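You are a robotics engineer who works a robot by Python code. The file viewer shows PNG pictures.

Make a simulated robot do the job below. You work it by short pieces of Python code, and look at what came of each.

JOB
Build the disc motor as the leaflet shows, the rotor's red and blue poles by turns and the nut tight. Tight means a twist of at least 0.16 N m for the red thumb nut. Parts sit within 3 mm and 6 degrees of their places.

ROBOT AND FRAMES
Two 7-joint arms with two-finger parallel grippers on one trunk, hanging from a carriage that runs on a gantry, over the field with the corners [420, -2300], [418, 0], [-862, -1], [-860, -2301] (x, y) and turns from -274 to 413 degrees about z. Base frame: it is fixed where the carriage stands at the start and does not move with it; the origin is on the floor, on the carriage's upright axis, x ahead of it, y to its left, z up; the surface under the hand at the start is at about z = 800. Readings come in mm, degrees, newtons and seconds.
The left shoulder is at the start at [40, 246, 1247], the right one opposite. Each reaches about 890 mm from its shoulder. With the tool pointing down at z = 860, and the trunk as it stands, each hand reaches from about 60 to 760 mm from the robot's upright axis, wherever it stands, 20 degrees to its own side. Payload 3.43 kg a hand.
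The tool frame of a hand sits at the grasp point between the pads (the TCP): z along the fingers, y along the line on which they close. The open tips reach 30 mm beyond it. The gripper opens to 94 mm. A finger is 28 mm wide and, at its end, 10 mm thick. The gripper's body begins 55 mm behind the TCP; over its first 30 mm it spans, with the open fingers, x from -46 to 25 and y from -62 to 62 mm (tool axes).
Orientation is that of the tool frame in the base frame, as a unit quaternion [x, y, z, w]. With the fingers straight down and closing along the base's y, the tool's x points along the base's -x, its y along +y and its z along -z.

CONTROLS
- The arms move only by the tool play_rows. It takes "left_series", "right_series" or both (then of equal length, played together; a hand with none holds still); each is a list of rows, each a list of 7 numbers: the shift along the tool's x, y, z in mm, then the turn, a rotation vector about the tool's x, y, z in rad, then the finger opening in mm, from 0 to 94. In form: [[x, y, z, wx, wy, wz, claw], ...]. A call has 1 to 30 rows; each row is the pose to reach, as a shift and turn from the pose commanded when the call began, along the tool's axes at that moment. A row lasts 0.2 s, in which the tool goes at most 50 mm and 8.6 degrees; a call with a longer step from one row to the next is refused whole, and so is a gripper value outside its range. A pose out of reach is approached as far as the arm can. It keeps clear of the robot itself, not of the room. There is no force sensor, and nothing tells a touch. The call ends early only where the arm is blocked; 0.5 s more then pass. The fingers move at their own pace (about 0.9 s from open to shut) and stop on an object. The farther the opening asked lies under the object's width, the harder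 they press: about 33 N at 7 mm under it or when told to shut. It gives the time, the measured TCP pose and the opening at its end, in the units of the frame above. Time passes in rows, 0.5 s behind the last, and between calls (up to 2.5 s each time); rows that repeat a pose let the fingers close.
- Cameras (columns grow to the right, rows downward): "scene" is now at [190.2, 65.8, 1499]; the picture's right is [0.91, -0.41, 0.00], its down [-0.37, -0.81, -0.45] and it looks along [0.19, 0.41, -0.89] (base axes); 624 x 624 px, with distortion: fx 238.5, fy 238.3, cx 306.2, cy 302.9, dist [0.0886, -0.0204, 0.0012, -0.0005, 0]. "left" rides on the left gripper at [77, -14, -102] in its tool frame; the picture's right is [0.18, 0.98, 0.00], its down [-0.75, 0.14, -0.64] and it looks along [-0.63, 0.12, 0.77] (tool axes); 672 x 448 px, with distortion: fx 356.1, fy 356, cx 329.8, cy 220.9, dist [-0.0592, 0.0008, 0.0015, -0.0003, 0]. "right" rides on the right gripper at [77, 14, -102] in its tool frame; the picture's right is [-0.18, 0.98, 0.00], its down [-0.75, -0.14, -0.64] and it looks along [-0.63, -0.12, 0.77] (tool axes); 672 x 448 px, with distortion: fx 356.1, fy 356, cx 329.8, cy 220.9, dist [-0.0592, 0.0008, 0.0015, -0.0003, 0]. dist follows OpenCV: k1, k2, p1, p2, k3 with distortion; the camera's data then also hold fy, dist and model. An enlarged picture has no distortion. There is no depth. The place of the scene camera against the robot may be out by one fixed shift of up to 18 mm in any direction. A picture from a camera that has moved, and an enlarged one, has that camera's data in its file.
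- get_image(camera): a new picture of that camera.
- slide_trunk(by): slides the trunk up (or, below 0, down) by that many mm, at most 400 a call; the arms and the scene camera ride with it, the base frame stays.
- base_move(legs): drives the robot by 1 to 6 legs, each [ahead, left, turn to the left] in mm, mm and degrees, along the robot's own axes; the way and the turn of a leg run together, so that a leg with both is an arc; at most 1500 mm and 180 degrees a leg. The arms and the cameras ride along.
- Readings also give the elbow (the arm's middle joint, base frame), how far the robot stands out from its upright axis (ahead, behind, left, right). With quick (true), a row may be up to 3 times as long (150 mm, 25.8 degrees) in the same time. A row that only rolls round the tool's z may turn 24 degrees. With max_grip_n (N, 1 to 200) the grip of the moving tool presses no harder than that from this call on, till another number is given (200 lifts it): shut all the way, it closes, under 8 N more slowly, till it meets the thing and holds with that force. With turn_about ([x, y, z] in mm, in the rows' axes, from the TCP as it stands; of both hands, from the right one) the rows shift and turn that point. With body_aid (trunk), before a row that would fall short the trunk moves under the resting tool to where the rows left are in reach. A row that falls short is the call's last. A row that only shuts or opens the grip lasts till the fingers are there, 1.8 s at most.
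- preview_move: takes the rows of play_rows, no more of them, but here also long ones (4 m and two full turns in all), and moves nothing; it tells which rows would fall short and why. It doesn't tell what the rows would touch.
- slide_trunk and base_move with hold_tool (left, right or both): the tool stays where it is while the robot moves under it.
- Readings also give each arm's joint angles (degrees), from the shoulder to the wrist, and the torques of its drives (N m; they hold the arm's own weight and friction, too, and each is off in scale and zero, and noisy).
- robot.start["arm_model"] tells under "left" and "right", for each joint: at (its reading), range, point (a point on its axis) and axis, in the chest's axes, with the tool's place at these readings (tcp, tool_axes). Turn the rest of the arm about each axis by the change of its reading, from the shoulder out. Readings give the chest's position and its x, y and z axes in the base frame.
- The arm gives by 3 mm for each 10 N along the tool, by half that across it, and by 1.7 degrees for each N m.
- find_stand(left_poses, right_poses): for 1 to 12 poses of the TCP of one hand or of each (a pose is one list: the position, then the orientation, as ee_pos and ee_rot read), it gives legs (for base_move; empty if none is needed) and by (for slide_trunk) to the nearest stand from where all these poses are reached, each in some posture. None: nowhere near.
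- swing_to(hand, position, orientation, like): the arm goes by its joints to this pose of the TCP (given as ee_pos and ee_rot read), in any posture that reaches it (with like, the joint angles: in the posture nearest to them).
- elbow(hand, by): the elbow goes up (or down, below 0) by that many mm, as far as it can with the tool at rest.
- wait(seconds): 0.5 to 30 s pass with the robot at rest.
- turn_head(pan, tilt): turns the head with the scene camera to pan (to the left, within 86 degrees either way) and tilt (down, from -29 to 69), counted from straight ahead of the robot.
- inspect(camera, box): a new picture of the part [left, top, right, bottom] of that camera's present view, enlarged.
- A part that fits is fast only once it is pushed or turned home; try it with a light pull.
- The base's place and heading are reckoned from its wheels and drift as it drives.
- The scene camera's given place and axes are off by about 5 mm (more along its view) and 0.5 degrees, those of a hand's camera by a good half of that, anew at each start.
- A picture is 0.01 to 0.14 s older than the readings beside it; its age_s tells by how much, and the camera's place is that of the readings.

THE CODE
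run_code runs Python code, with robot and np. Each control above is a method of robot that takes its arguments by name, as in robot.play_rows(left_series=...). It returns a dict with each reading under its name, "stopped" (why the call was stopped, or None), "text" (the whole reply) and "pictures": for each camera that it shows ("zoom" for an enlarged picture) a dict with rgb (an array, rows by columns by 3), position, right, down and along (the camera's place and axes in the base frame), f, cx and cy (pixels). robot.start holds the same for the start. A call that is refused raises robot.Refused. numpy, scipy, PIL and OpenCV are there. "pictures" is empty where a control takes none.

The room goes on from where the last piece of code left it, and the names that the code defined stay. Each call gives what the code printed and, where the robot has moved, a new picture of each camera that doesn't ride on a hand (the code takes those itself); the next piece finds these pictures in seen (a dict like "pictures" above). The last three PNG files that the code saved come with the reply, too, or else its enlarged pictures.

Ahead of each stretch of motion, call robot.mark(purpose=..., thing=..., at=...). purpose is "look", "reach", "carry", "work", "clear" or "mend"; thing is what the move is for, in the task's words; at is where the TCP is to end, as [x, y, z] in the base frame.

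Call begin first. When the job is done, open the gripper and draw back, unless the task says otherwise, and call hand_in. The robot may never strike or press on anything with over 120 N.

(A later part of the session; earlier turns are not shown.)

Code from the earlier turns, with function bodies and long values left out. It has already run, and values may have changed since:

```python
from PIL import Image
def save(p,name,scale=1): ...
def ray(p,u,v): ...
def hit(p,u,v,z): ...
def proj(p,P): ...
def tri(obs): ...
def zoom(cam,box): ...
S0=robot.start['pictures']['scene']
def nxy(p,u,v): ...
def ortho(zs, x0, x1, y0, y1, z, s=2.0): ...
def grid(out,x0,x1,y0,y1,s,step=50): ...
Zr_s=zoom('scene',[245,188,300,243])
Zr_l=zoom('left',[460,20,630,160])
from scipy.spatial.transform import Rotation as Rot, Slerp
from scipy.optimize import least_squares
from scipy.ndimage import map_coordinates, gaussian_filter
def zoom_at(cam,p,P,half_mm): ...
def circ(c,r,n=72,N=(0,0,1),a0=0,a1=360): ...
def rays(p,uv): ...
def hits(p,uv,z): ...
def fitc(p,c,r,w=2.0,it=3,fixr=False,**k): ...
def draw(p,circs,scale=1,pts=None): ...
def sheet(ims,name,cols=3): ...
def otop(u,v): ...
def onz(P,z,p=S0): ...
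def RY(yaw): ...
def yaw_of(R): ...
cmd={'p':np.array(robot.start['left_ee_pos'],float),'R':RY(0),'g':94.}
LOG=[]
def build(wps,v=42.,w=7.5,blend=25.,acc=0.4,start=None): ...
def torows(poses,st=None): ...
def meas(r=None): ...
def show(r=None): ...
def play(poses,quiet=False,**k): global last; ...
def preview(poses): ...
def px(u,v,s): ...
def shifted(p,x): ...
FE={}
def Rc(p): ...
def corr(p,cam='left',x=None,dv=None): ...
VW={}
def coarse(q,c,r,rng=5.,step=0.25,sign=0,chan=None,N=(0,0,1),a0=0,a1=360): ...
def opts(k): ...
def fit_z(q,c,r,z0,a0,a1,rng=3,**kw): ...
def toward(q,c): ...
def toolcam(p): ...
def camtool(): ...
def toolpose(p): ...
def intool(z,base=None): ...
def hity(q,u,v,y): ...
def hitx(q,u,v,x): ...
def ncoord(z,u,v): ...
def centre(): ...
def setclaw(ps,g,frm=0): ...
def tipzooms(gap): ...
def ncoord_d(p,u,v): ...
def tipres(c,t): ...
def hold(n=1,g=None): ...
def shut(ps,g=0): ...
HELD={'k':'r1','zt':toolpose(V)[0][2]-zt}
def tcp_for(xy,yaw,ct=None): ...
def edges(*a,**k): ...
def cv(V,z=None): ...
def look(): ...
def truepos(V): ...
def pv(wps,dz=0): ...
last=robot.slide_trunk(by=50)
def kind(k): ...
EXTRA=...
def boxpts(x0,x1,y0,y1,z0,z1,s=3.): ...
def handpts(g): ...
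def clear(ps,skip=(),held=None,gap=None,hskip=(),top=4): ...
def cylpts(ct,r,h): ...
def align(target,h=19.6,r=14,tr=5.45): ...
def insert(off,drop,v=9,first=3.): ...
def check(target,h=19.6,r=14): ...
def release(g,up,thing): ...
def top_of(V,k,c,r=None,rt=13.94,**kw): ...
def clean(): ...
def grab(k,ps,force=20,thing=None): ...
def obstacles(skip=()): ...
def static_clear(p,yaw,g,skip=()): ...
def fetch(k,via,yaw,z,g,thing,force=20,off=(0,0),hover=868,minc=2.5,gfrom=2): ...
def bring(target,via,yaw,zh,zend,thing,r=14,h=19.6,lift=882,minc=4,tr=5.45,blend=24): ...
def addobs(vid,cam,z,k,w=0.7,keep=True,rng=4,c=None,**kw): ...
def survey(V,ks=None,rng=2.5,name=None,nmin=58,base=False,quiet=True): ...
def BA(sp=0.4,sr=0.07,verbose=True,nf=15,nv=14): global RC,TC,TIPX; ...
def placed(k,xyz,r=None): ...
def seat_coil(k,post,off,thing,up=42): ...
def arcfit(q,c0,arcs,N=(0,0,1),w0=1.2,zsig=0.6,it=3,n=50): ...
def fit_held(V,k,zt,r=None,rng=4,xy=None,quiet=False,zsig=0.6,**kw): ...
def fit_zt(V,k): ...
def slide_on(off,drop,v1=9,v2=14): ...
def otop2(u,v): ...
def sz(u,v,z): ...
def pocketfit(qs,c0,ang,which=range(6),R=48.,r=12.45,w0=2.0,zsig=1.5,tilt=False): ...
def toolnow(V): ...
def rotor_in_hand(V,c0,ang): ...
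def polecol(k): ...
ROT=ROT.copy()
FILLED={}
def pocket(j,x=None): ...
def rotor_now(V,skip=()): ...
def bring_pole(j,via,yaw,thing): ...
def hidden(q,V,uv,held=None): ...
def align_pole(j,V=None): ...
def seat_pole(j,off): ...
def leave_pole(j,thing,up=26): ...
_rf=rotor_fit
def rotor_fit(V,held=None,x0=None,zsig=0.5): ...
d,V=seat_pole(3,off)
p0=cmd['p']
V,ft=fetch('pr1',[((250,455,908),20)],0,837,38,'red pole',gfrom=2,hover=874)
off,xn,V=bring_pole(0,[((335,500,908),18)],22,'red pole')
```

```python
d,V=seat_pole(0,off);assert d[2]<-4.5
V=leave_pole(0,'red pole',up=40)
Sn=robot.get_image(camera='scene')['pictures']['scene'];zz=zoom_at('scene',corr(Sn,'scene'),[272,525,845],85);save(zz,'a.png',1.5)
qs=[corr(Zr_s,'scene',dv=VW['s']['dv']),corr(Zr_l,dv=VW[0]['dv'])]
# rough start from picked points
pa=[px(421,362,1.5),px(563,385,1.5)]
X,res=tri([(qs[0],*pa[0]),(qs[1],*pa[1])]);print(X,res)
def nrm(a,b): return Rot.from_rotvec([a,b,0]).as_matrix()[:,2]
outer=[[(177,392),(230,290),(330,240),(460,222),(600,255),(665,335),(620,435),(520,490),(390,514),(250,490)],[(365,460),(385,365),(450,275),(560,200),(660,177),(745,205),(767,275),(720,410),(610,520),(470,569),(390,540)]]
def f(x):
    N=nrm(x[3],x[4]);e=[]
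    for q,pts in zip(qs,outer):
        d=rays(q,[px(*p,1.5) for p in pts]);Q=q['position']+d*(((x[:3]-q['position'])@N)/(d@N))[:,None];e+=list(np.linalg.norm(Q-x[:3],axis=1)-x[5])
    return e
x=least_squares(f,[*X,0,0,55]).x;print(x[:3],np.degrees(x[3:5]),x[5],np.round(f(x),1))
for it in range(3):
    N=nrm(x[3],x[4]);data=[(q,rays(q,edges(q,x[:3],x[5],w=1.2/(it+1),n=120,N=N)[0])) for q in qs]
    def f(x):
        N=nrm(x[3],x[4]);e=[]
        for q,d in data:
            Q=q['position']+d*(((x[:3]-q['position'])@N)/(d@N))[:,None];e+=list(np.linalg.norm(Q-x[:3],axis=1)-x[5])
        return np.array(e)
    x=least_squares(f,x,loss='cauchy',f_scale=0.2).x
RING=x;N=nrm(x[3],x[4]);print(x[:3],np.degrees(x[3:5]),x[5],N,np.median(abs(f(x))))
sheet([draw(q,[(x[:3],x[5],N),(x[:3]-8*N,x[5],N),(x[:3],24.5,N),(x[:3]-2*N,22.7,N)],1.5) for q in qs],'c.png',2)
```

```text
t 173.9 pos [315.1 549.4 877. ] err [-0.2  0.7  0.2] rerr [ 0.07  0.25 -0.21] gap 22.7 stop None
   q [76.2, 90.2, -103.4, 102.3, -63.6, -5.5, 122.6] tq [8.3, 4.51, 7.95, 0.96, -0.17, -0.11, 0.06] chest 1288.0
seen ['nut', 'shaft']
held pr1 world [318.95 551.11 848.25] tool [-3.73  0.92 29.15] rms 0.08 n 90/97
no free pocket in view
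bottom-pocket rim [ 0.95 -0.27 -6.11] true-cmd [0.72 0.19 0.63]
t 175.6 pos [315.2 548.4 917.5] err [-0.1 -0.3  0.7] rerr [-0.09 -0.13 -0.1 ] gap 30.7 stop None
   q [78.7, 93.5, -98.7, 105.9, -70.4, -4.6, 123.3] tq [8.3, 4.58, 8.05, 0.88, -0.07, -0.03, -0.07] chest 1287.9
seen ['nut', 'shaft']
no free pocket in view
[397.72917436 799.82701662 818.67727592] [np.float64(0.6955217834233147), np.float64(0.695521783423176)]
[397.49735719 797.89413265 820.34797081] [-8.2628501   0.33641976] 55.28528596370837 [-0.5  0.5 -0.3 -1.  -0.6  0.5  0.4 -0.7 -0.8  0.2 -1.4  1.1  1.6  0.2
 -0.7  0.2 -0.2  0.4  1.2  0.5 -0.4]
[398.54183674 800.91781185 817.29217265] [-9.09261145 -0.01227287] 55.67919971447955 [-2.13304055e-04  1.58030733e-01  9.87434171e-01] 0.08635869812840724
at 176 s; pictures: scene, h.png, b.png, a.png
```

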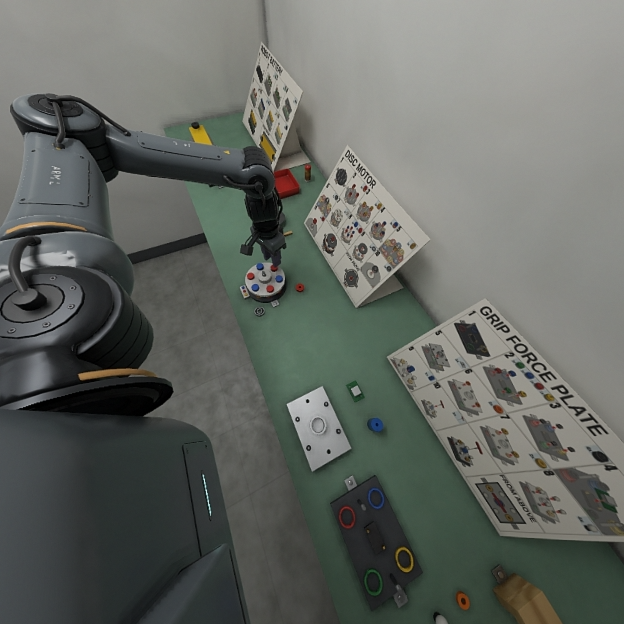

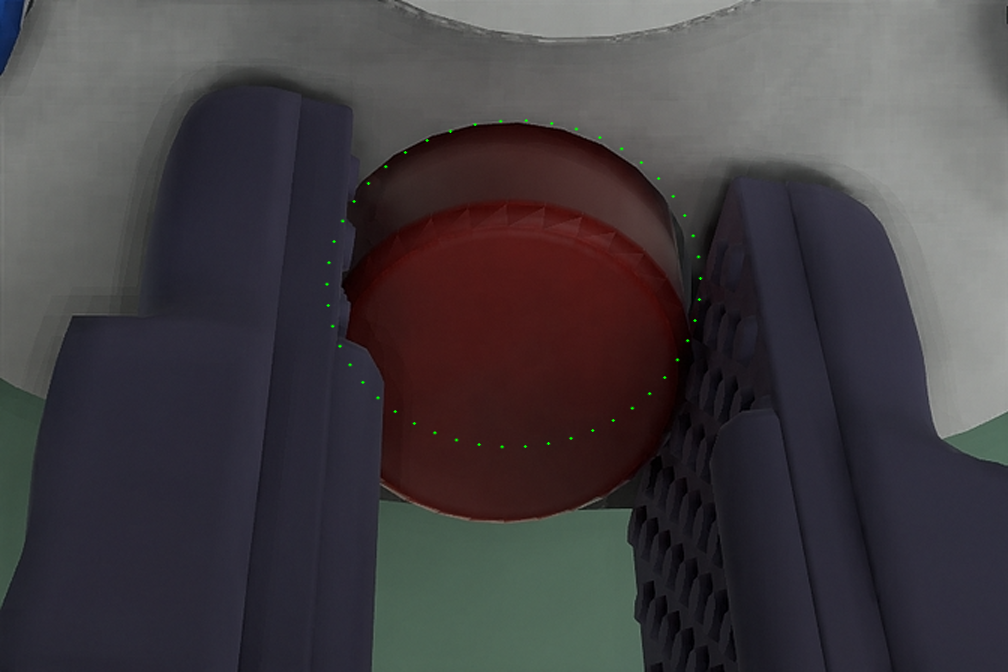

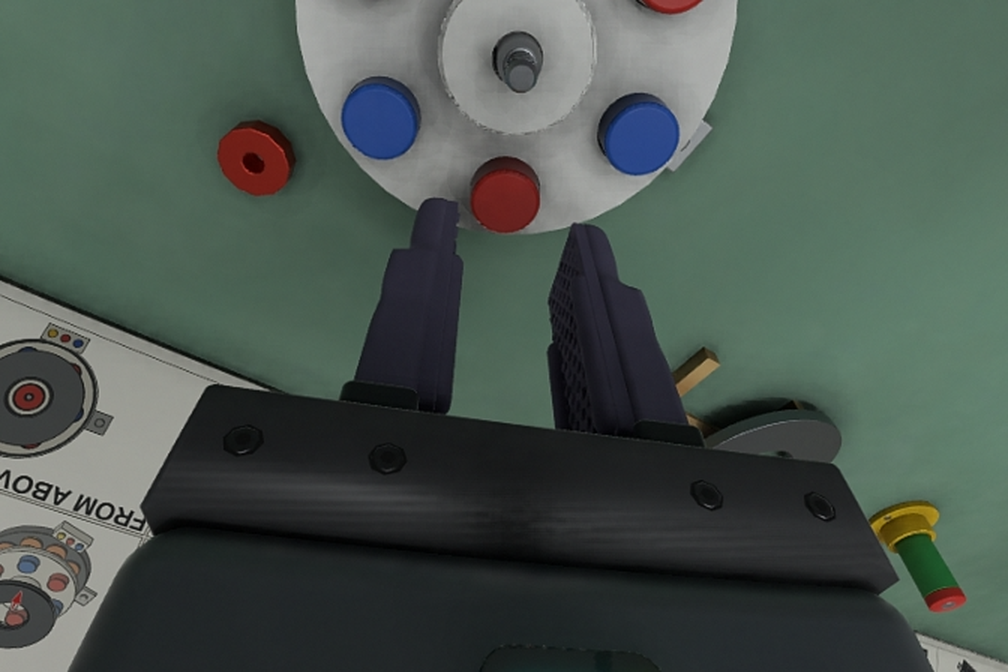

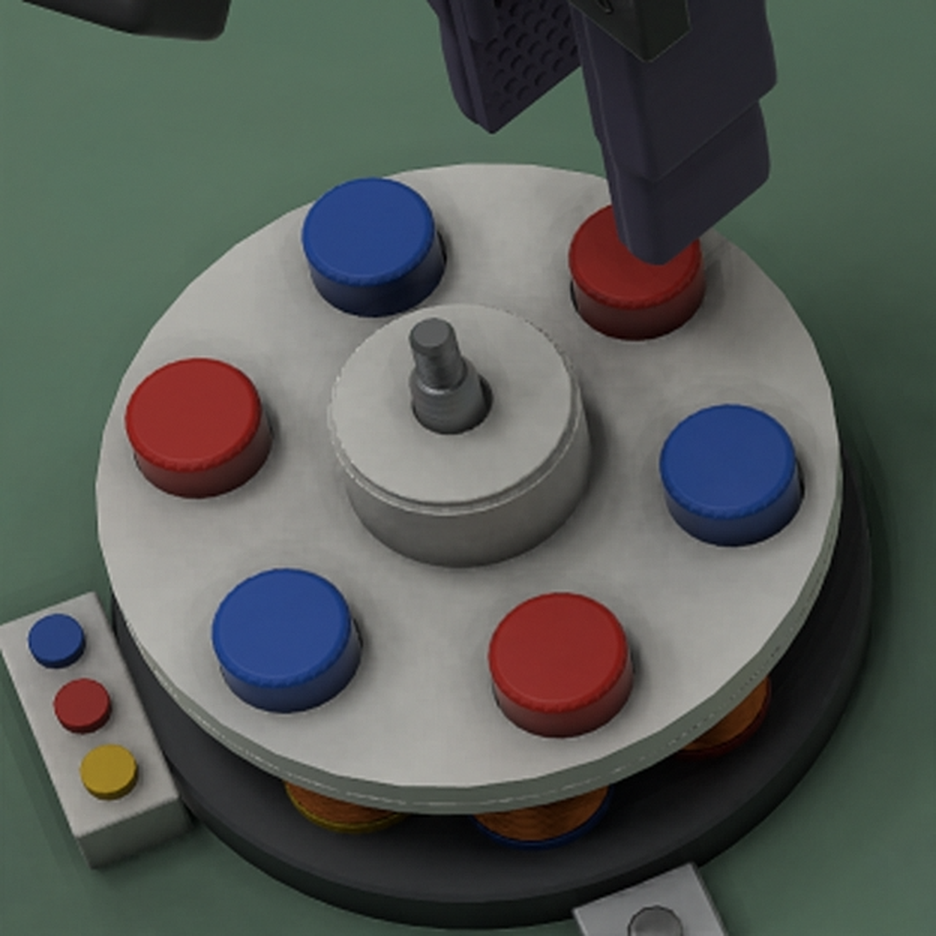

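View /workdir/runs/start0/c.png

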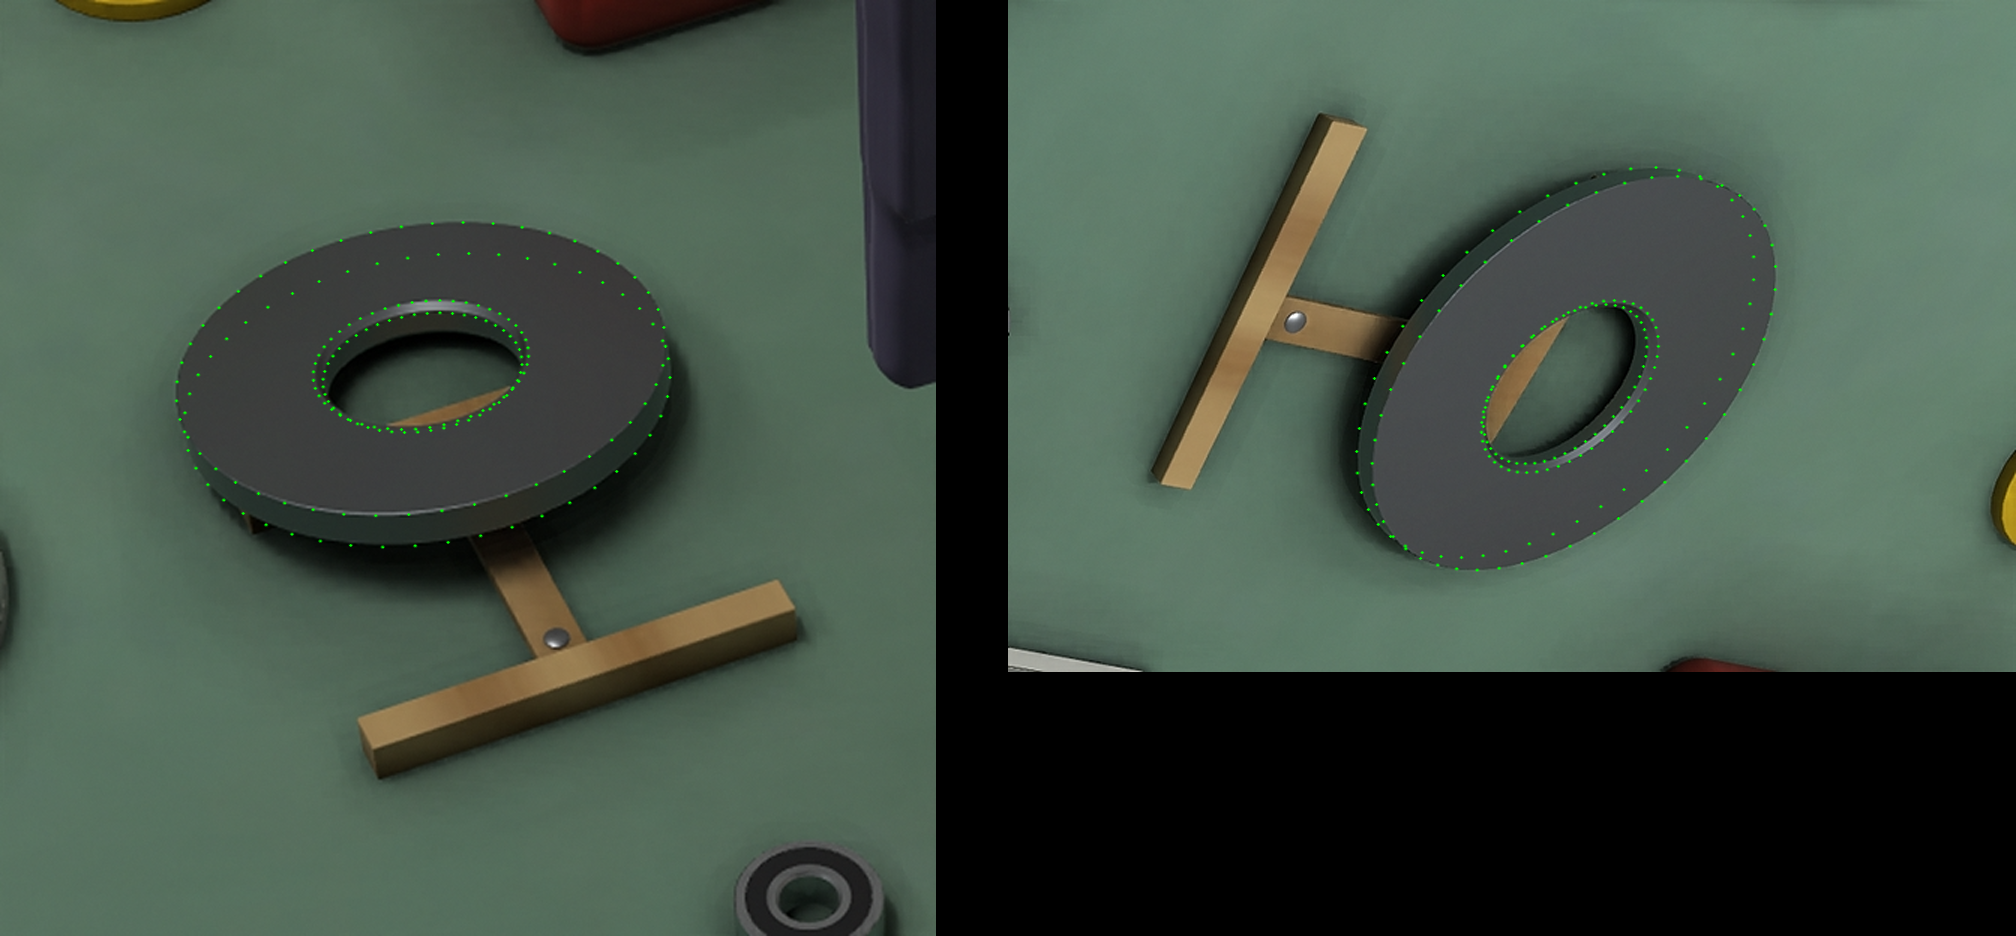

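```python
q=corr(zz,'scene')
cs=[]
for j,k in FILLED.items():
    ch=[1,-.8,-.2] if k[1]=='r' else [-.4,-.6,1];a=toward(q,pocket(j))+180
    g=fitc(q,pocket(j)+[0,0,8.9],11.97,w=2,sign=-1,chan=ch,a0=a-80,a1=a+80,fixr=True);print(j,k,(g['c']-pocket(j)).round(2),g['n'])
q=qs[1];c=RING[:3];N=nrm(*RING[3:5])
def prof(q,c,N,fn,vals,a0,a1):
    img=gaussian_filter(q['rgb'].astype(float),(0.8,0.8,0));pr=[]
    for v in vals:
        cc,r=fn(v);uv=proj(q,circ(cc,r,40,N,a0,a1)[0]);pr.append(np.stack([map_coordinates(img[...,k],[uv[:,1],uv[:,0]],order=1) for k in range(3)],1))
    g=np.linalg.norm(np.gradient(np.array(pr),axis=0),axis=2).mean(1)
    from scipy.signal import find_peaks
    return [(round(float(vals[i]),1),round(float(g[i]),1)) for i in find_peaks(g,prominence=0.15)[0]]
for q in qs:
    a=toward(q,c)
    print('thick',prof(q,c,N,lambda v:(c-v*N,55.8),np.arange(-2,14,0.1),a-60,a-20))
    print('hole near',prof(q,c,N,lambda v:(c,v),np.arange(18,30,0.1),a-30,a+30),'side',prof(q,c,N,lambda v:(c,v),np.arange(18,30,0.1),a+80,a+100),prof(q,c,N,lambda v:(c,v),np.arange(18,30,0.1),a-100,a-80))
for A,B in (((359,719),(358,126)),((372,749),(327,118)),((779,581),(183,489)),((795,610),(153,484)),((556,637),(287,322)),((380,778),(312,113))):
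    print(tri([(qs[0],*px(*A,1.5)),(qs[1],*px(*B,1.5))]))
print(hit(qs[0],*px(252,532,1.5),800),hit(qs[0],*px(385,424,1.5),810),hit(qs[0],*px(510,387,1.5),810),hit(qs[1],*px(559,317,1.5),810),hit(qs[1],*px(484,444,1.5),810))
```

```text
1 pb1 [-0.01  0.2   8.9 ] 90
4 pr3 [ 0.39 -0.74  8.9 ] 90
5 pb3 [-0.17 -0.28  8.9 ] 90
2 pr2 [ 0.12 -0.58  8.9 ] 90
3 pb2 [ 0.04 -0.67  8.9 ] 90
0 pr1 [1.08 0.08 8.9 ] 38
thick [(-1.1, 2.9), (-0.1, 6.1), (7.2, 4.8)]
hole near [(18.4, 2.1), (23.4, 4.7)] side [(19.7, 2.1), (21.7, 2.6), (23.0, 1.8), (24.1, 3.4)] [(19.4, 1.9), (19.8, 1.8), (20.2, 1.8), (21.3, 1.9), (23.8, 3.4)]
thick [(-0.3, 3.6), (6.9, 1.9), (10.5, 0.9)]
hole near [(23.5, 5.4)] side [(21.3, 1.7), (22.6, 1.9), (24.0, 4.8)] [(20.3, 3.6), (21.5, 3.9), (22.5, 1.5), (24.0, 6.4)]
(array([349.191441  , 712.930171  , 810.76934722]), [np.float64(0.4296795877301984), np.float64(0.4296795877301487)])
(array([349.026977  , 704.68960656, 809.72404548]), [np.float64(0.336972131703716), np.float64(0.33697213170372237)])
(array([449.43506492, 715.20780873, 807.94549396]), [np.float64(0.17078156686974813), np.float64(0.17078156686983323)])
(array([449.32643503, 705.46615934, 808.32944797]), [np.float64(0.046673472783758586), np.float64(0.0466734727837052)])
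(array([398.91941785, 722.72852973, 805.22318826]), [np.float64(0.043849372756934006), np.float64(0.043849372756912836)])
(array([349.69457621, 704.88288447, 800.38415174]), [np.float64(0.2754199748236123), np.float64(0.2754199748237923)])
[349.65796074 785.58891622 800.        ] [386.43652137 794.24627306 810.        ] [416.56966451 793.50771191 810.        ] [382.2130871  793.52652871 810.        ] [418.96799251 794.16275445 810.        ]
at 176 s; pictures: none, as the robot has not moved
```

```python
RC0=RING[:3].copy();RN=nrm(*RING[3:5])
def ring_grasp(c,N,yaw,depth=6.3,off=36.8):
    """tool pose: +y finger in the hole, -y finger outside, tips 'depth' under the top face"""
    ax=np.cross([0,0,1],N);M=Rot.from_rotvec(ax/np.linalg.norm(ax)*np.arccos(N[2])).as_matrix();R=M@RY(yaw)
    return c-R[:,1]*off+N*(29.6-depth),R
for yaw in (0,-15,-30,-45):
    p,R=ring_grasp(RC0,RN,yaw);print('yaw',yaw,p.round(1))
    for dx,dz in ((0,-60),(0,-120),(0,-170),(80,-60),(120,-40),(150,0)):
        s=np.array([dx,0,dz]);pl=np.array([272.4,524.8,0])-RY(yaw)[:,1]*36.8
        w=[(cmd['p'],cmd['R']),(p+RN*60-s,R),(p-s,R),(p+[0,0,60]-s,R),(pl+[0,0,935]-s,RY(yaw)),(pl+[0,0,895]-s,RY(yaw))]
        print('  ',dx,dz,pv(w)[:150])
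sc=corr(S0,'scene');print('wall foot',hit(sc,420,290,800),hit(sc,440,315,800))
print(last['text'])
```

```text
yaw 0 [398.5 768.3 846.1]
   0 -60 left hand would fall short: row 2, 3, 4 (row 2: joint 3 at its end (1 is at the shoulder); short by 21.0 mm and 2.0 degrees; another posture of the ar
   0 -120 left hand would fall short: row 3 (row 3: joint 1 at its end (1 is at the shoulder); short by 14.0 mm and 0.0 degrees; another posture of the arm reac
   0 -170 every row is in reach
   80 -60 every row is in reach
   120 -40 every row is in reach
   150 0 every row is in reach
yaw -15 [389.  769.5 845.9]
   0 -60 left hand would fall short: row 2, 3, 4 (row 2: joint 3 at its end (1 is at the shoulder); short by 17.0 mm and 3.0 degrees; another posture of the ar
   0 -120 every row is in reach
   0 -170 every row is in reach
   80 -60 every row is in reach
   120 -40 every row is in reach
   150 0 every row is in reach
yaw -30 [380.1 773.1 845.3]
   0 -60 left hand would fall short: row 2, 3, 4 (row 2: joint 3 at its end (1 is at the shoulder); short by 17.0 mm and 3.0 degrees; another posture of the ar
   0 -120 every row is in reach
   0 -170 every row is in reach
   80 -60 every row is in reach
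   120 -40 every row is in reach
   150 0 every row is in reach
yaw -45 [372.5 778.9 844.4]
   0 -60 left hand would fall short: row 2, 3, 4, 5, 6 (row 2: joint 3 at its end (1 is at the shoulder); short by 18.0 mm and 5.0 degrees; another posture of 
   0 -120 every row is in reach
   0 -170 every row is in reach
   80 -60 every row is in reach
   120 -40 every row is in reach
   150 0 every row is in reach
wall foot [718.64062726 272.903796   800.        ] [718.19573561 175.00154532 800.        ]
time: 175.6
left_ee_pos: [315.2, 548.4, 917.5]
left_ee_rot: [-0.19, 0.982, -0.001, 0.001]
left_finger_gap: 30.7
left_joint angles: [78.7, 93.5, -98.7, 105.9, -70.4, -4.6, 123.3]
left_joint torques: [8.3, 4.58, 8.05, 0.88, -0.07, -0.03, -0.07]
left_elbow: [48.5, 583.9, 1280.6]
right_ee_pos: [540.2, -374.2, 1312.9]
right_ee_rot: [0.0, 1.0, 0.001, 0.0]
right_finger_gap: 94.0
right_joint angles: [140.3, -5.9, 129.8, 69.7, 83.5, 56.9, -138.5]
right_joint torques: [22.1, -0.42, -1.34, -2.79, -0.22, -0.01, 0.37]
right_elbow: [273.6, -236.2, 1537.7]
left joints allow a turn about the tool's z of: [290.0, -40.0]
trunk travel left (down, up): [-443.0, 338.0]
robot x, y, heading: [-0.9, -2.6, 0.0]
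stands out: [595.0, 94.0, 646.0, 481.0]
chest position: [-1.1, -0.8, 1287.9]
chest axes: [[1.0, 0.0, 0.0], [0.0, 1.0, 0.0], [0.0, 0.0, 1.0]]
head pan, tilt: [65.5, 63.0]
at 176 s; pictures: scene
```

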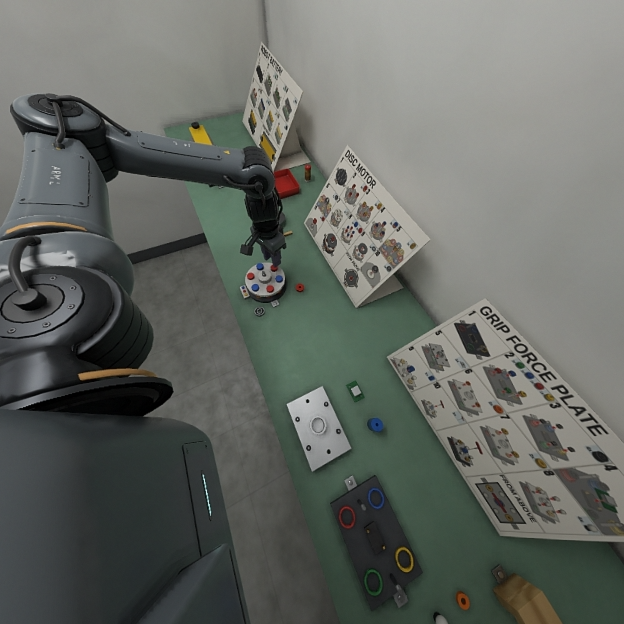

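```python
sc=corr(robot.get_image(camera='scene')['pictures']['scene'],'scene')
for uv in [(205,432),(222,490),(235,550),(247,620)]:
    print(uv,[hit(sc,*uv,z).round(0) for z in (1250,1100,1000,900,800)])
Rr=robot.get_image(camera='right')['pictures']['right'];save(Rr,'a.png',1.5)
print('wall foot by right camera',hit(Rr,290,130,800),hit(Rr,100,165,800))
p,R=ring_grasp(RC0,RN,-15)
for dx,dz in ((70,-60),(80,-40),(80,-60),(90,-30),(100,0)):
    s=np.array([dx,0,dz]);pl=np.array([272.4,524.8,0])-RY(-15)[:,1]*36.8
    w=[(cmd['p'],cmd['R']),(p+RN*60-s,R),(p-s+[8,12,0],R),(p+[0,0,60]-s,R),(pl+[0,0,935]-s,RY(-15)),(pl+[0,0,895]-s,RY(-15)),(np.array([215,437,900])-s,RY(40)),(np.array([215,437,832])-s,RY(40)),(np.array([250,480,935])-s,RY(40)),(np.array([272,525,935])-s,RY(40)),(np.array([373,463,833])-s,RY(40)),(np.array([272,525,935])-s,RY(40))]
    print('  ',dx,dz,pv(w)[:250])
```

```text
(205, 432) [array([ 118.,  111., 1250.]), array([  69.,  131., 1100.]), array([  37.,  145., 1000.]), array([  5., 159., 900.]), array([-27., 172., 800.])]
(222, 490) [array([ 121.,   60., 1250.]), array([  75.,   53., 1100.]), array([  44.,   49., 1000.]), array([ 13.,  44., 900.]), array([-18.,  39., 800.])]
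(235, 550) [array([ 121.,   19., 1250.]), array([  75.,  -11., 1100.]), array([  44.,  -30., 1000.]), array([ 13., -50., 900.]), array([-17., -69., 800.])]
(247, 620) [array([ 119.,  -20., 1250.]), array([  72.,  -70., 1100.]), array([  40., -104., 1000.]), array([   8., -138.,  900.]), array([ -23., -171.,  800.])]
wall foot by right camera [ 738.8351246  -486.70755275  800.        ] [ 735.83333171 -887.46106488  800.        ]
   70 -60 left hand would fall short: row 7 (row 7: joint 4, 5 at its end (1 is at the shoulder); short by 12.0 mm and 8.0 degrees; another posture of the arm reaches the last pose; with body_aid the robot looks for a place from which the rows are in reach)
   80 -40 left hand would fall short: row 7 (row 7: joint 4, 5 at its end (1 is at the shoulder); short by 4.0 mm and 2.0 degrees; another posture of the arm reaches the last pose; with body_aid the robot looks for a place from which the rows are in reach)
   80 -60 left hand would fall short: row 7 (row 7: joint 4, 5 at its end (1 is at the shoulder); short by 17.0 mm and 12.0 degrees; another posture of the arm reaches the last pose; with body_aid the robot looks for a place from which the rows are in reach)
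   90 -30 every row is in reach
   100 0 every row is in reach
at 176 s; pictures: scene, a.png
```

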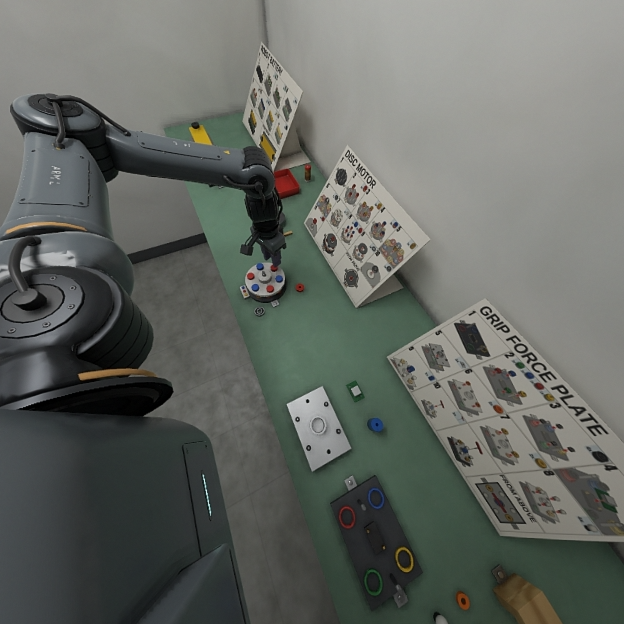

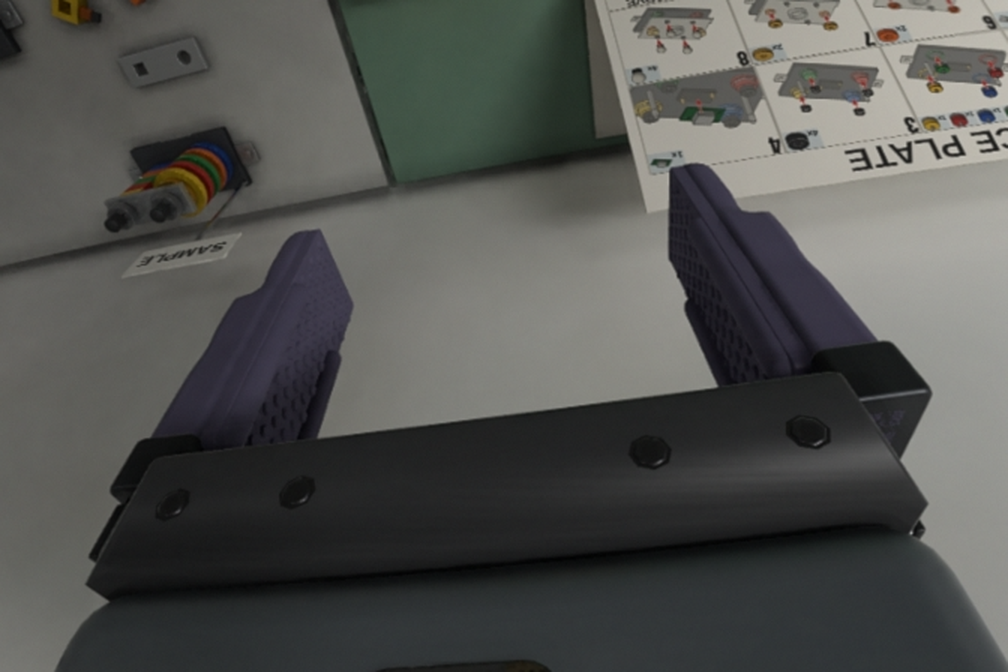

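```python
def scene_marks(shift=(0,0)):
    Sn=robot.get_image(camera='scene')['pictures']['scene'];q0=corr(Sn,'scene');out={}
    L={'bear2':(FE['bear2'][:3],13.6,dict(sign=1)),'nut':(FE['nut'][:3],14.45,opts('nut')),'yd':([194.17,509.5,816],4.8,dict(sign=-1,chan=[.6,.6,-.8])),'rd':([194.22,524.5,816],4.8,dict(sign=-1,chan=[1,-.5,-.2])),'shaft':(FE['shaft'][:3],2.96,dict(sign=-1))}
    for k,(c,r,o) in L.items():
        c=np.array(c,float)+[*shift,0];q=corr(zoom_at('scene',q0,c,40),'scene');g=fitc(q,coarse(q,c,r,rng=8,**o),r,w=0.8,**o);out[k]=g['c'];print(k,(g['c']-c).round(2),round(g['r'],2),g['n'],end=' | ')
    print();return out
M0=scene_marks()
b0=np.array(last['robot x, y, heading'])
robot.mark(purpose='reach',thing='dark ring',at=[float(a) for a in ring_grasp(RC0,RN,-15)[0]])
last=robot.base_move(legs=[[100,0,0]]);print(last['text'])
b1=np.array(last['robot x, y, heading']);Mz=Rot.from_euler('z',b1[2]-b0[2],degrees=True).as_matrix()
cmd['p']=Mz@(cmd['p']-[b0[0],b0[1],0])+[b1[0],b1[1],0];cmd['R']=Mz@cmd['R'];show()
M1=scene_marks()
V=look();save(V,'a.png',1.5)
```

```text
bear2 [-0.2   0.04  0.  ] 13.56 90 | nut [-0.12 -0.06  0.  ] 14.45 84 | yd [0.08 0.99 0.  ] 4.94 90 | rd [0.01 1.01 0.  ] 4.92 90 | shaft [-4.97  3.47  0.  ] 2.72 32 | 
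time: 177.0
left_ee_pos: [415.1, 548.0, 917.7]
left_ee_rot: [-0.189, 0.982, -0.001, 0.001]
left_finger_gap: 30.7
left_joint angles: [78.7, 93.4, -98.8, 105.8, -70.3, -4.6, 123.3]
left_joint torques: [7.75, 4.38, 8.65, 0.34, -0.12, -0.08, 0.09]
left_elbow: [148.4, 586.4, 1283.1]
right_ee_pos: [639.9, -374.6, 1313.2]
right_ee_rot: [0.0, 1.0, 0.001, 0.0]
right_finger_gap: 94.0
right_joint angles: [140.3, -5.9, 129.8, 69.7, 83.5, 56.9, -138.5]
right_joint torques: [22.44, -0.28, -1.35, -2.95, -0.24, 0.01, 0.39]
right_elbow: [369.8, -238.5, 1541.8]
trunk travel left (down, up): [-442.0, 339.0]
robot x, y, heading: [99.9, 0.4, -0.1]
stands out: [595.0, 94.0, 646.0, 481.0]
chest position: [98.8, -1.0, 1288.6]
chest axes: [[1.0, -0.0001, 0.0004], [0.0001, 1.0, 0.0], [-0.0004, 0.0, 1.0]]
head pan, tilt: [65.5, 63.0]
t 177.0 pos [415.1 548.  917.7] err [-1.9 -3.1  0.9] rerr [-0.09 -0.13 -0.11] gap 30.7 stop None
   q [78.7, 93.4, -98.8, 105.8, -70.3, -4.6, 123.3] tq [7.75, 4.38, 8.65, 0.34, -0.12, -0.08, 0.09] chest 1288.6
bear2 [-0.14  0.09  0.  ] 13.56 90 | nut [ 0.03 -0.08  0.  ] 14.4 81 | yd [0.03 1.06 0.  ] 4.95 90 | rd [-0.02  1.07  0.  ] 4.93 90 | shaft [0.09 0.02 0.  ] 2.88 67 |
at 177 s; pictures: scene, a.png
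```

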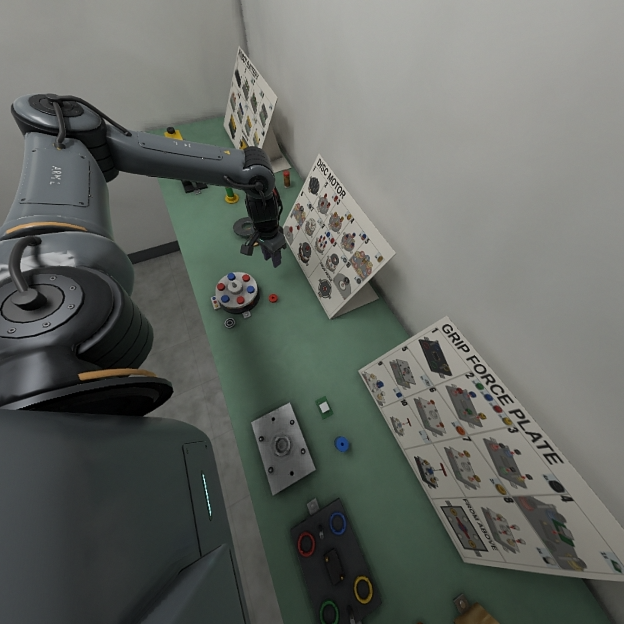

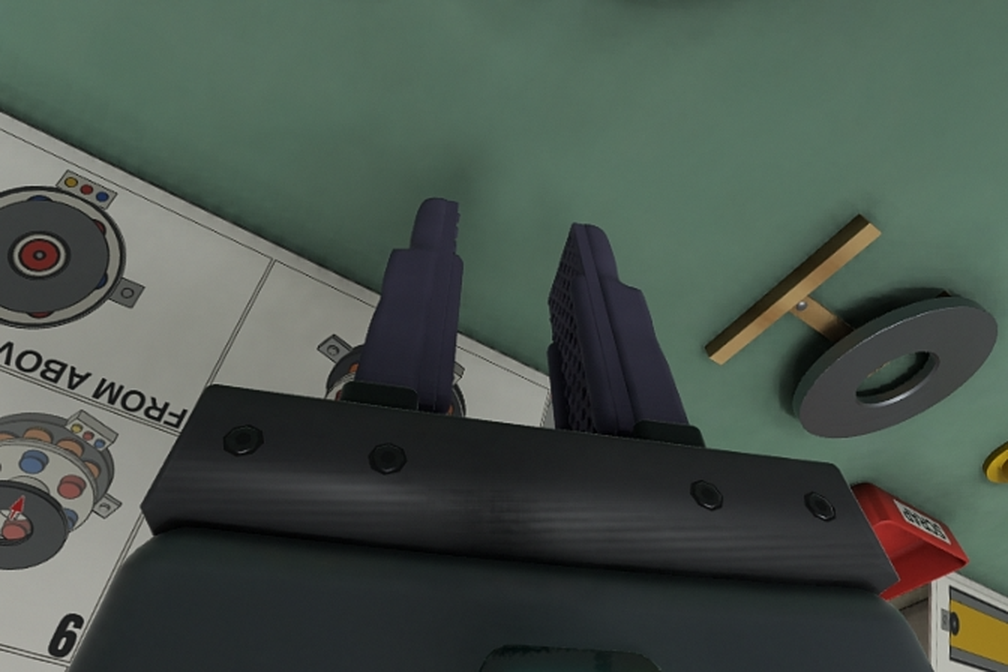

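```python
cmd['p']=LOG[-1][0]['p']+[100,0,0];cmd['R']=LOG[-1][0]['R'].copy();show()
EXTRA.pop('ring');EXTRA.pop('bar')
pg,Rg=ring_grasp(RC0,RN,-15)
ps=setclaw(build([(pg+RN*68-[0,20,0],Rg,50),(pg+RN*36,Rg,50,28)],blend=26),50,0)
print(len(ps),preview(ps));assert clear(ps)>10
play(ps)
V=look();save(V,'a.png',1.5);Vr1=V
def ringfit(qs,x0,Vs=None,w0=1.5,rfix=55.75):
    x=np.array(x0[:5],float)
    for it in range(4):
        N=nrm(x[3],x[4]);data=[]
        for i,q in enumerate(qs):
            for r,dz in((rfix,0),(23.9,0)):
                try: uv,st=edges(q,x[:3]-dz*N,r,w=max(w0/1.7**it,0.45),n=120 if r>30 else 60,N=N)
                except Exception: continue
                if len(uv)<3: continue
                if Vs and Vs[i] is not None: uv=uv[~hidden(q,Vs[i],uv)]
                if len(uv): data.append((q,rays(q,uv),r,dz,uv))
        def f(x):
            N=nrm(x[3],x[4]);e=[]
            for q,d,r,dz,_ in data:
                cc=x[:3]-dz*N;Q=q['position']+d*(((cc-q['position'])@N)/(d@N))[:,None];e+=list(np.linalg.norm(Q-cc,axis=1)-r)
            return np.array(e)
        x=least_squares(f,x,loss='cauchy',f_scale=0.15,x_scale=[1,1,1,.01,.01]).x
    e=f(x);print('ring',x[:3].round(2),'tilt',np.degrees(x[3:5]).round(2),'n %d/%d'%((abs(e)<0.3).sum(),len(e)),'med %.2f'%np.median(abs(e)))
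    return x,data
z=cv(V,zoom_at('left',cv(V),RC0,62));xg,dat=ringfit([z],RING,[V]);N=nrm(*xg[3:5])
Image.fromarray(draw(z,[(xg[:3],55.75,N),(xg[:3],23.9,N),(xg[:3]-1.5*N,22.5,N)],1.8)).save('b.png')
```

```text
t 177.0 pos [415.1 548.  917.7] err [-0.2 -0.7  0.9] rerr [-0.09 -0.13 -0.21] gap 30.7 stop None
   q [78.7, 93.4, -98.8, 105.8, -70.3, -4.6, 123.3] tq [7.75, 4.38, 8.65, 0.34, -0.12, -0.08, 0.09] chest 1288.6
9 every row is in reach
clear [('table', 45.9), ('rotor', 75.8), ('pole0', 76.7), ('nut', 90.9)]
t 179.3 pos [387.4 774.9 882. ] err [-1.6 -0.3  0.5] rerr [-0.41 -0.12  0.02] gap 49.9 stop None
   q [71.1, 71.0, -113.8, 27.6, -68.3, 40.4, 37.5] tq [11.06, 7.86, 2.32, -3.72, -0.13, -0.06, 0.11] chest 1287.3
ring [397.77 802.13 816.26] tilt [-9.17  0.1 ] n 144/147 med 0.12
at 179 s; pictures: scene, a.png, b.png
```

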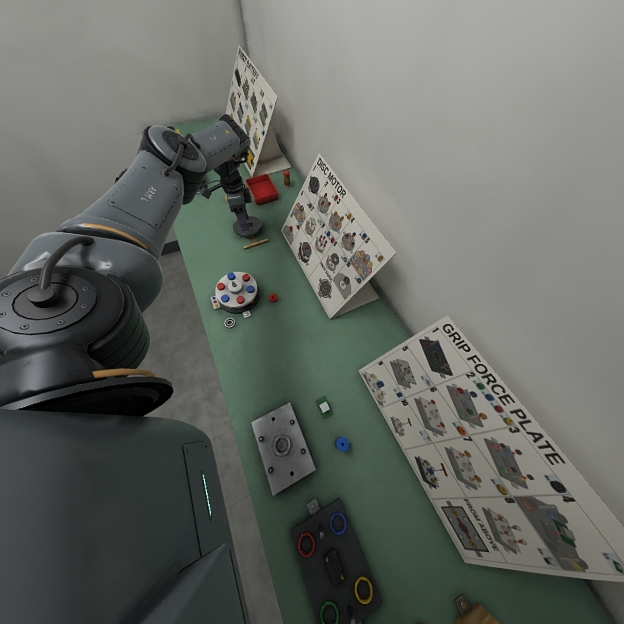

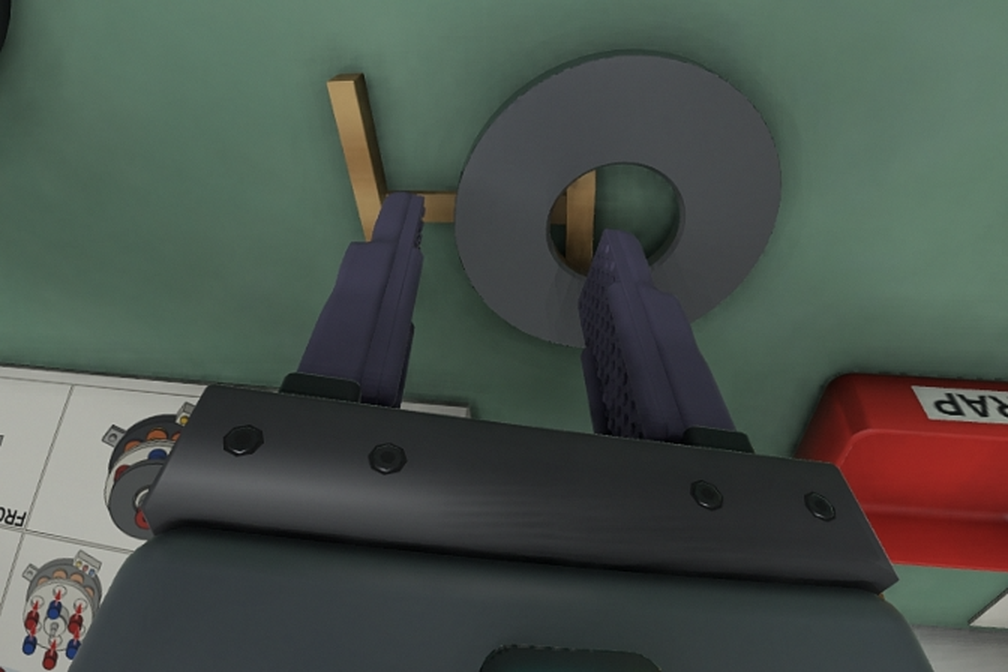

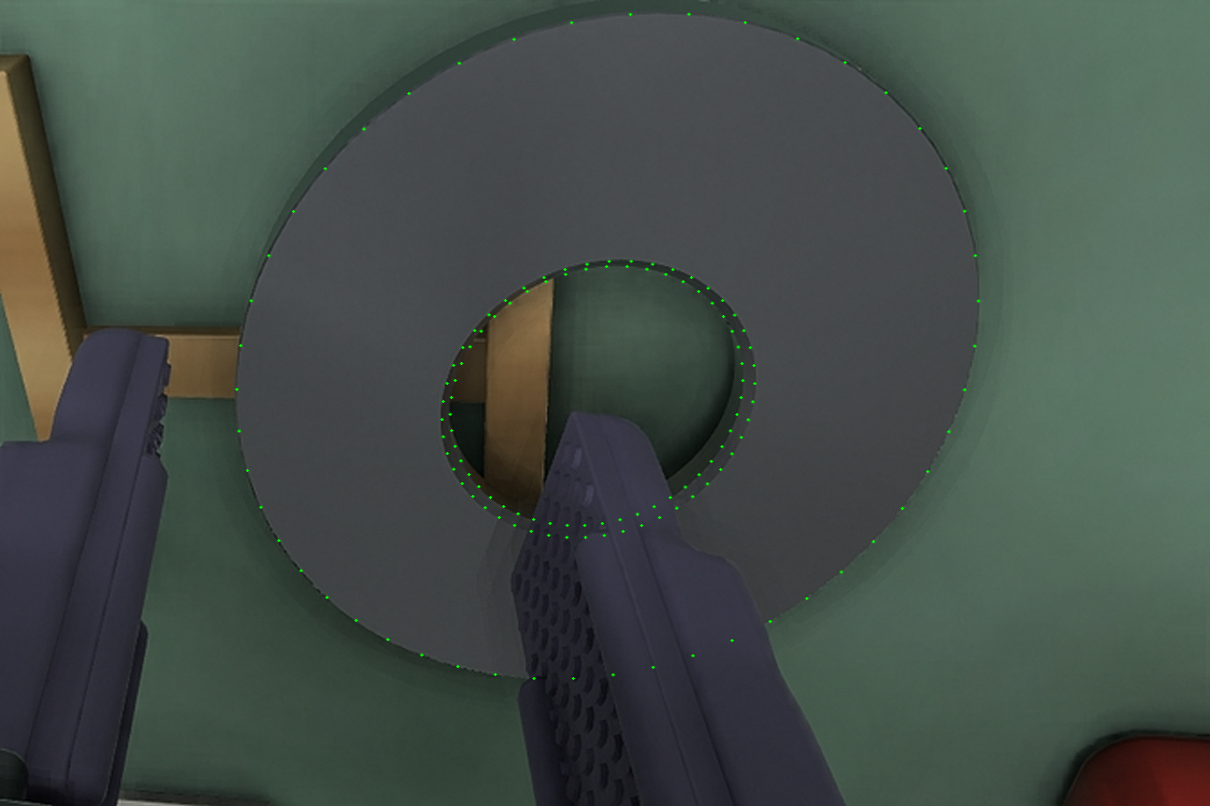

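```python
P,R=toolnow(V);err=P-cmd['p'];print(err.round(2),np.degrees(Rot.from_matrix(R@cmd['R'].T).as_rotvec()).round(2))
RN=nrm(*xg[3:5]);pg,Rg=ring_grasp(xg[:3],RN,-15,depth=6.3,off=36.8)
Rg=Rot.from_rotvec(np.radians([0.2,0.05,0])).as_matrix()@Rg
tgt=pg-err*[0.7,0.7,0.5];print(tgt)
ps=setclaw(build([(tgt+RN*24,Rg,50,14),(tgt,Rg,50,12)],blend=4,acc=0.25),50);print(preview(ps))
play(shut(ps),max_grip_n=200)
V=look();save(V,'a.png',1.5)
def ring_in_hand(V,x0):
    P,R=toolnow(V);z=cv(V,zoom_at('left',cv(V),x0[:3],64));x,dat=ringfit([z],x0,[V]);N=nrm(*x[3:5])
    ct=R.T@(x[:3]-P);nt=R.T@N;print('in tool',ct.round(2),'normal',nt.round(4),'true-cmd',(P-cmd['p']).round(2))
    Image.fromarray(draw(z,[(x[:3],55.75,N),(x[:3],23.9,N)],1.8)).save('b.png');return x,ct,nt
xh,ct,nt=ring_in_hand(V,xg)
```

```text
[-1.57 -0.35 -0.32] [-0.39 -0.01  0.2 ]
[389.3873271  771.002995   845.10039174]
every row is in reach
t 181.5 pos [389.3 771.2 845.9] err [-0.1  0.2  0.8] rerr [-0.18 -0.23 -0.21] gap 35.9 stop None
   q [63.5, 68.1, -111.8, 25.5, -62.0, 42.9, 41.4] tq [11.17, 10.06, 1.76, -4.66, -0.2, 0.13, 0.11] chest 1287.2
ring [398.14 802.09 817.62] tilt [-9.23  0.05] n 119/127 med 0.07
in tool [-0.19 35.95 23.23] normal [ 0.      0.0028 -1.    ] true-cmd [-0.87  0.54  0.92]
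at 182 s; pictures: scene, a.png, b.png
```

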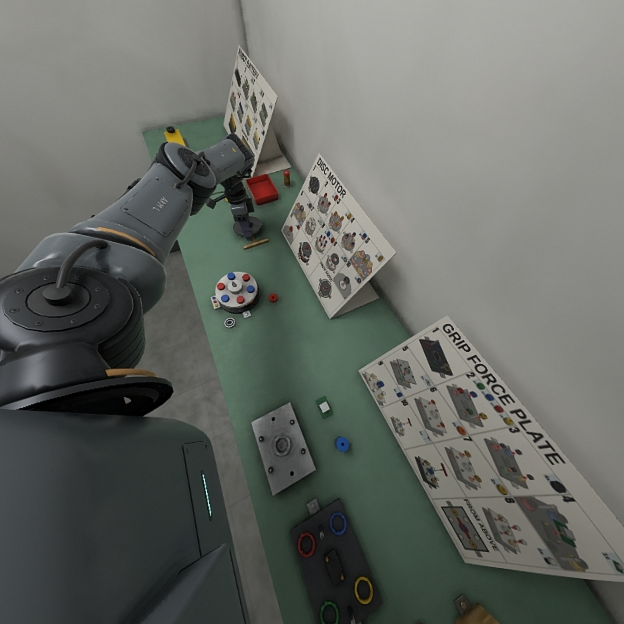

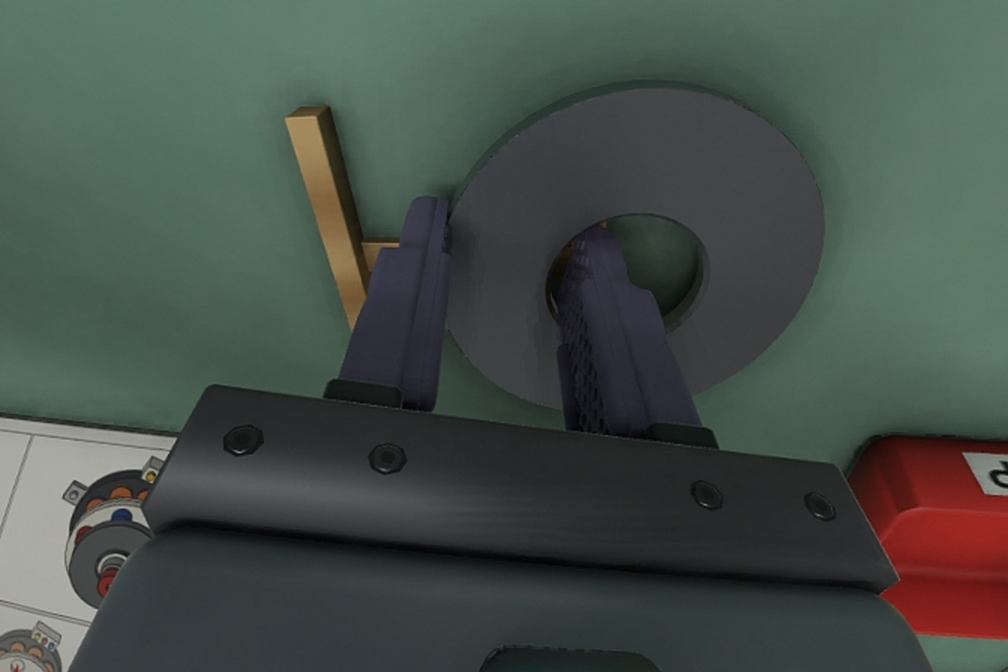

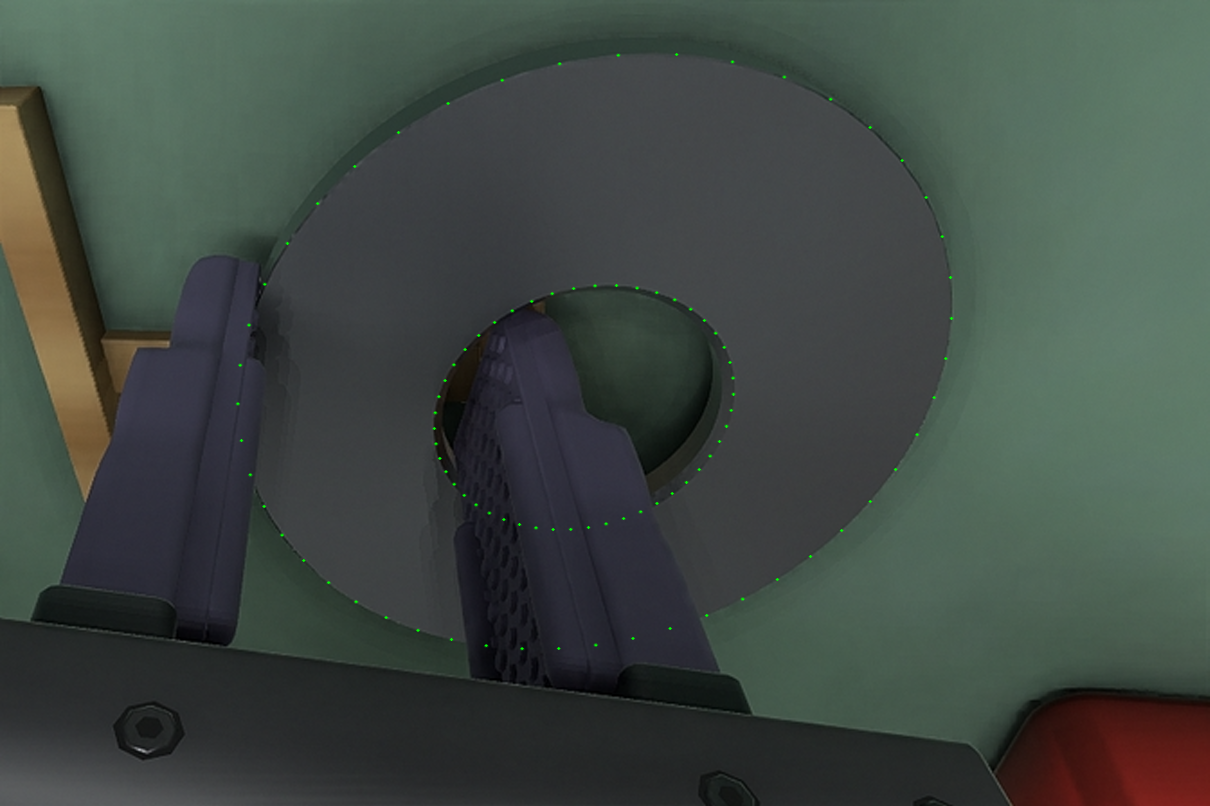

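```python
HELD.clear();HELD.update(k='ring',ct=ct.copy(),nt=nt.copy())
tp=tcp_for(FE['shaft'],-15,ct)
robot.mark(purpose='carry',thing='dark ring',at=[*tp,895.5])
tq0=np.array(last['left_joint torques'])
play(build([(cmd['p']+[0,0,22],cmd['R'],0,10)],acc=0.12))
V=look();P,R=toolnow(V);Nw=R@nt
xh,ct,nt=ring_in_hand(V,np.r_[P+R@ct,np.arcsin(-Nw[1]),np.arcsin(Nw[0])]);print(np.array(last['left_joint torques'])-tq0)
```

```text
t 183.5 pos [387.  770.5 867.5] err [-2.4 -0.5  0.4] rerr [-0.18 -0.23 -0.21] gap 35.9 stop None
   q [67.8, 70.9, -110.3, 28.5, -66.8, 38.7, 38.5] tq [11.9, 10.14, 2.59, -5.26, -0.3, 0.12, 0.02] chest 1286.4
ring [397.46 800.75 838.38] tilt [-9.37 -0.03] n 119/126 med 0.09
in tool [-0.23 36.11 23.47] normal [ 9.0e-04  2.2e-03 -1.0e+00] true-cmd [-1.66 -0.82  0.02]
[ 0.73  0.08  0.83 -0.6  -0.1  -0.01 -0.09]
at 183 s; pictures: scene, b.png
```

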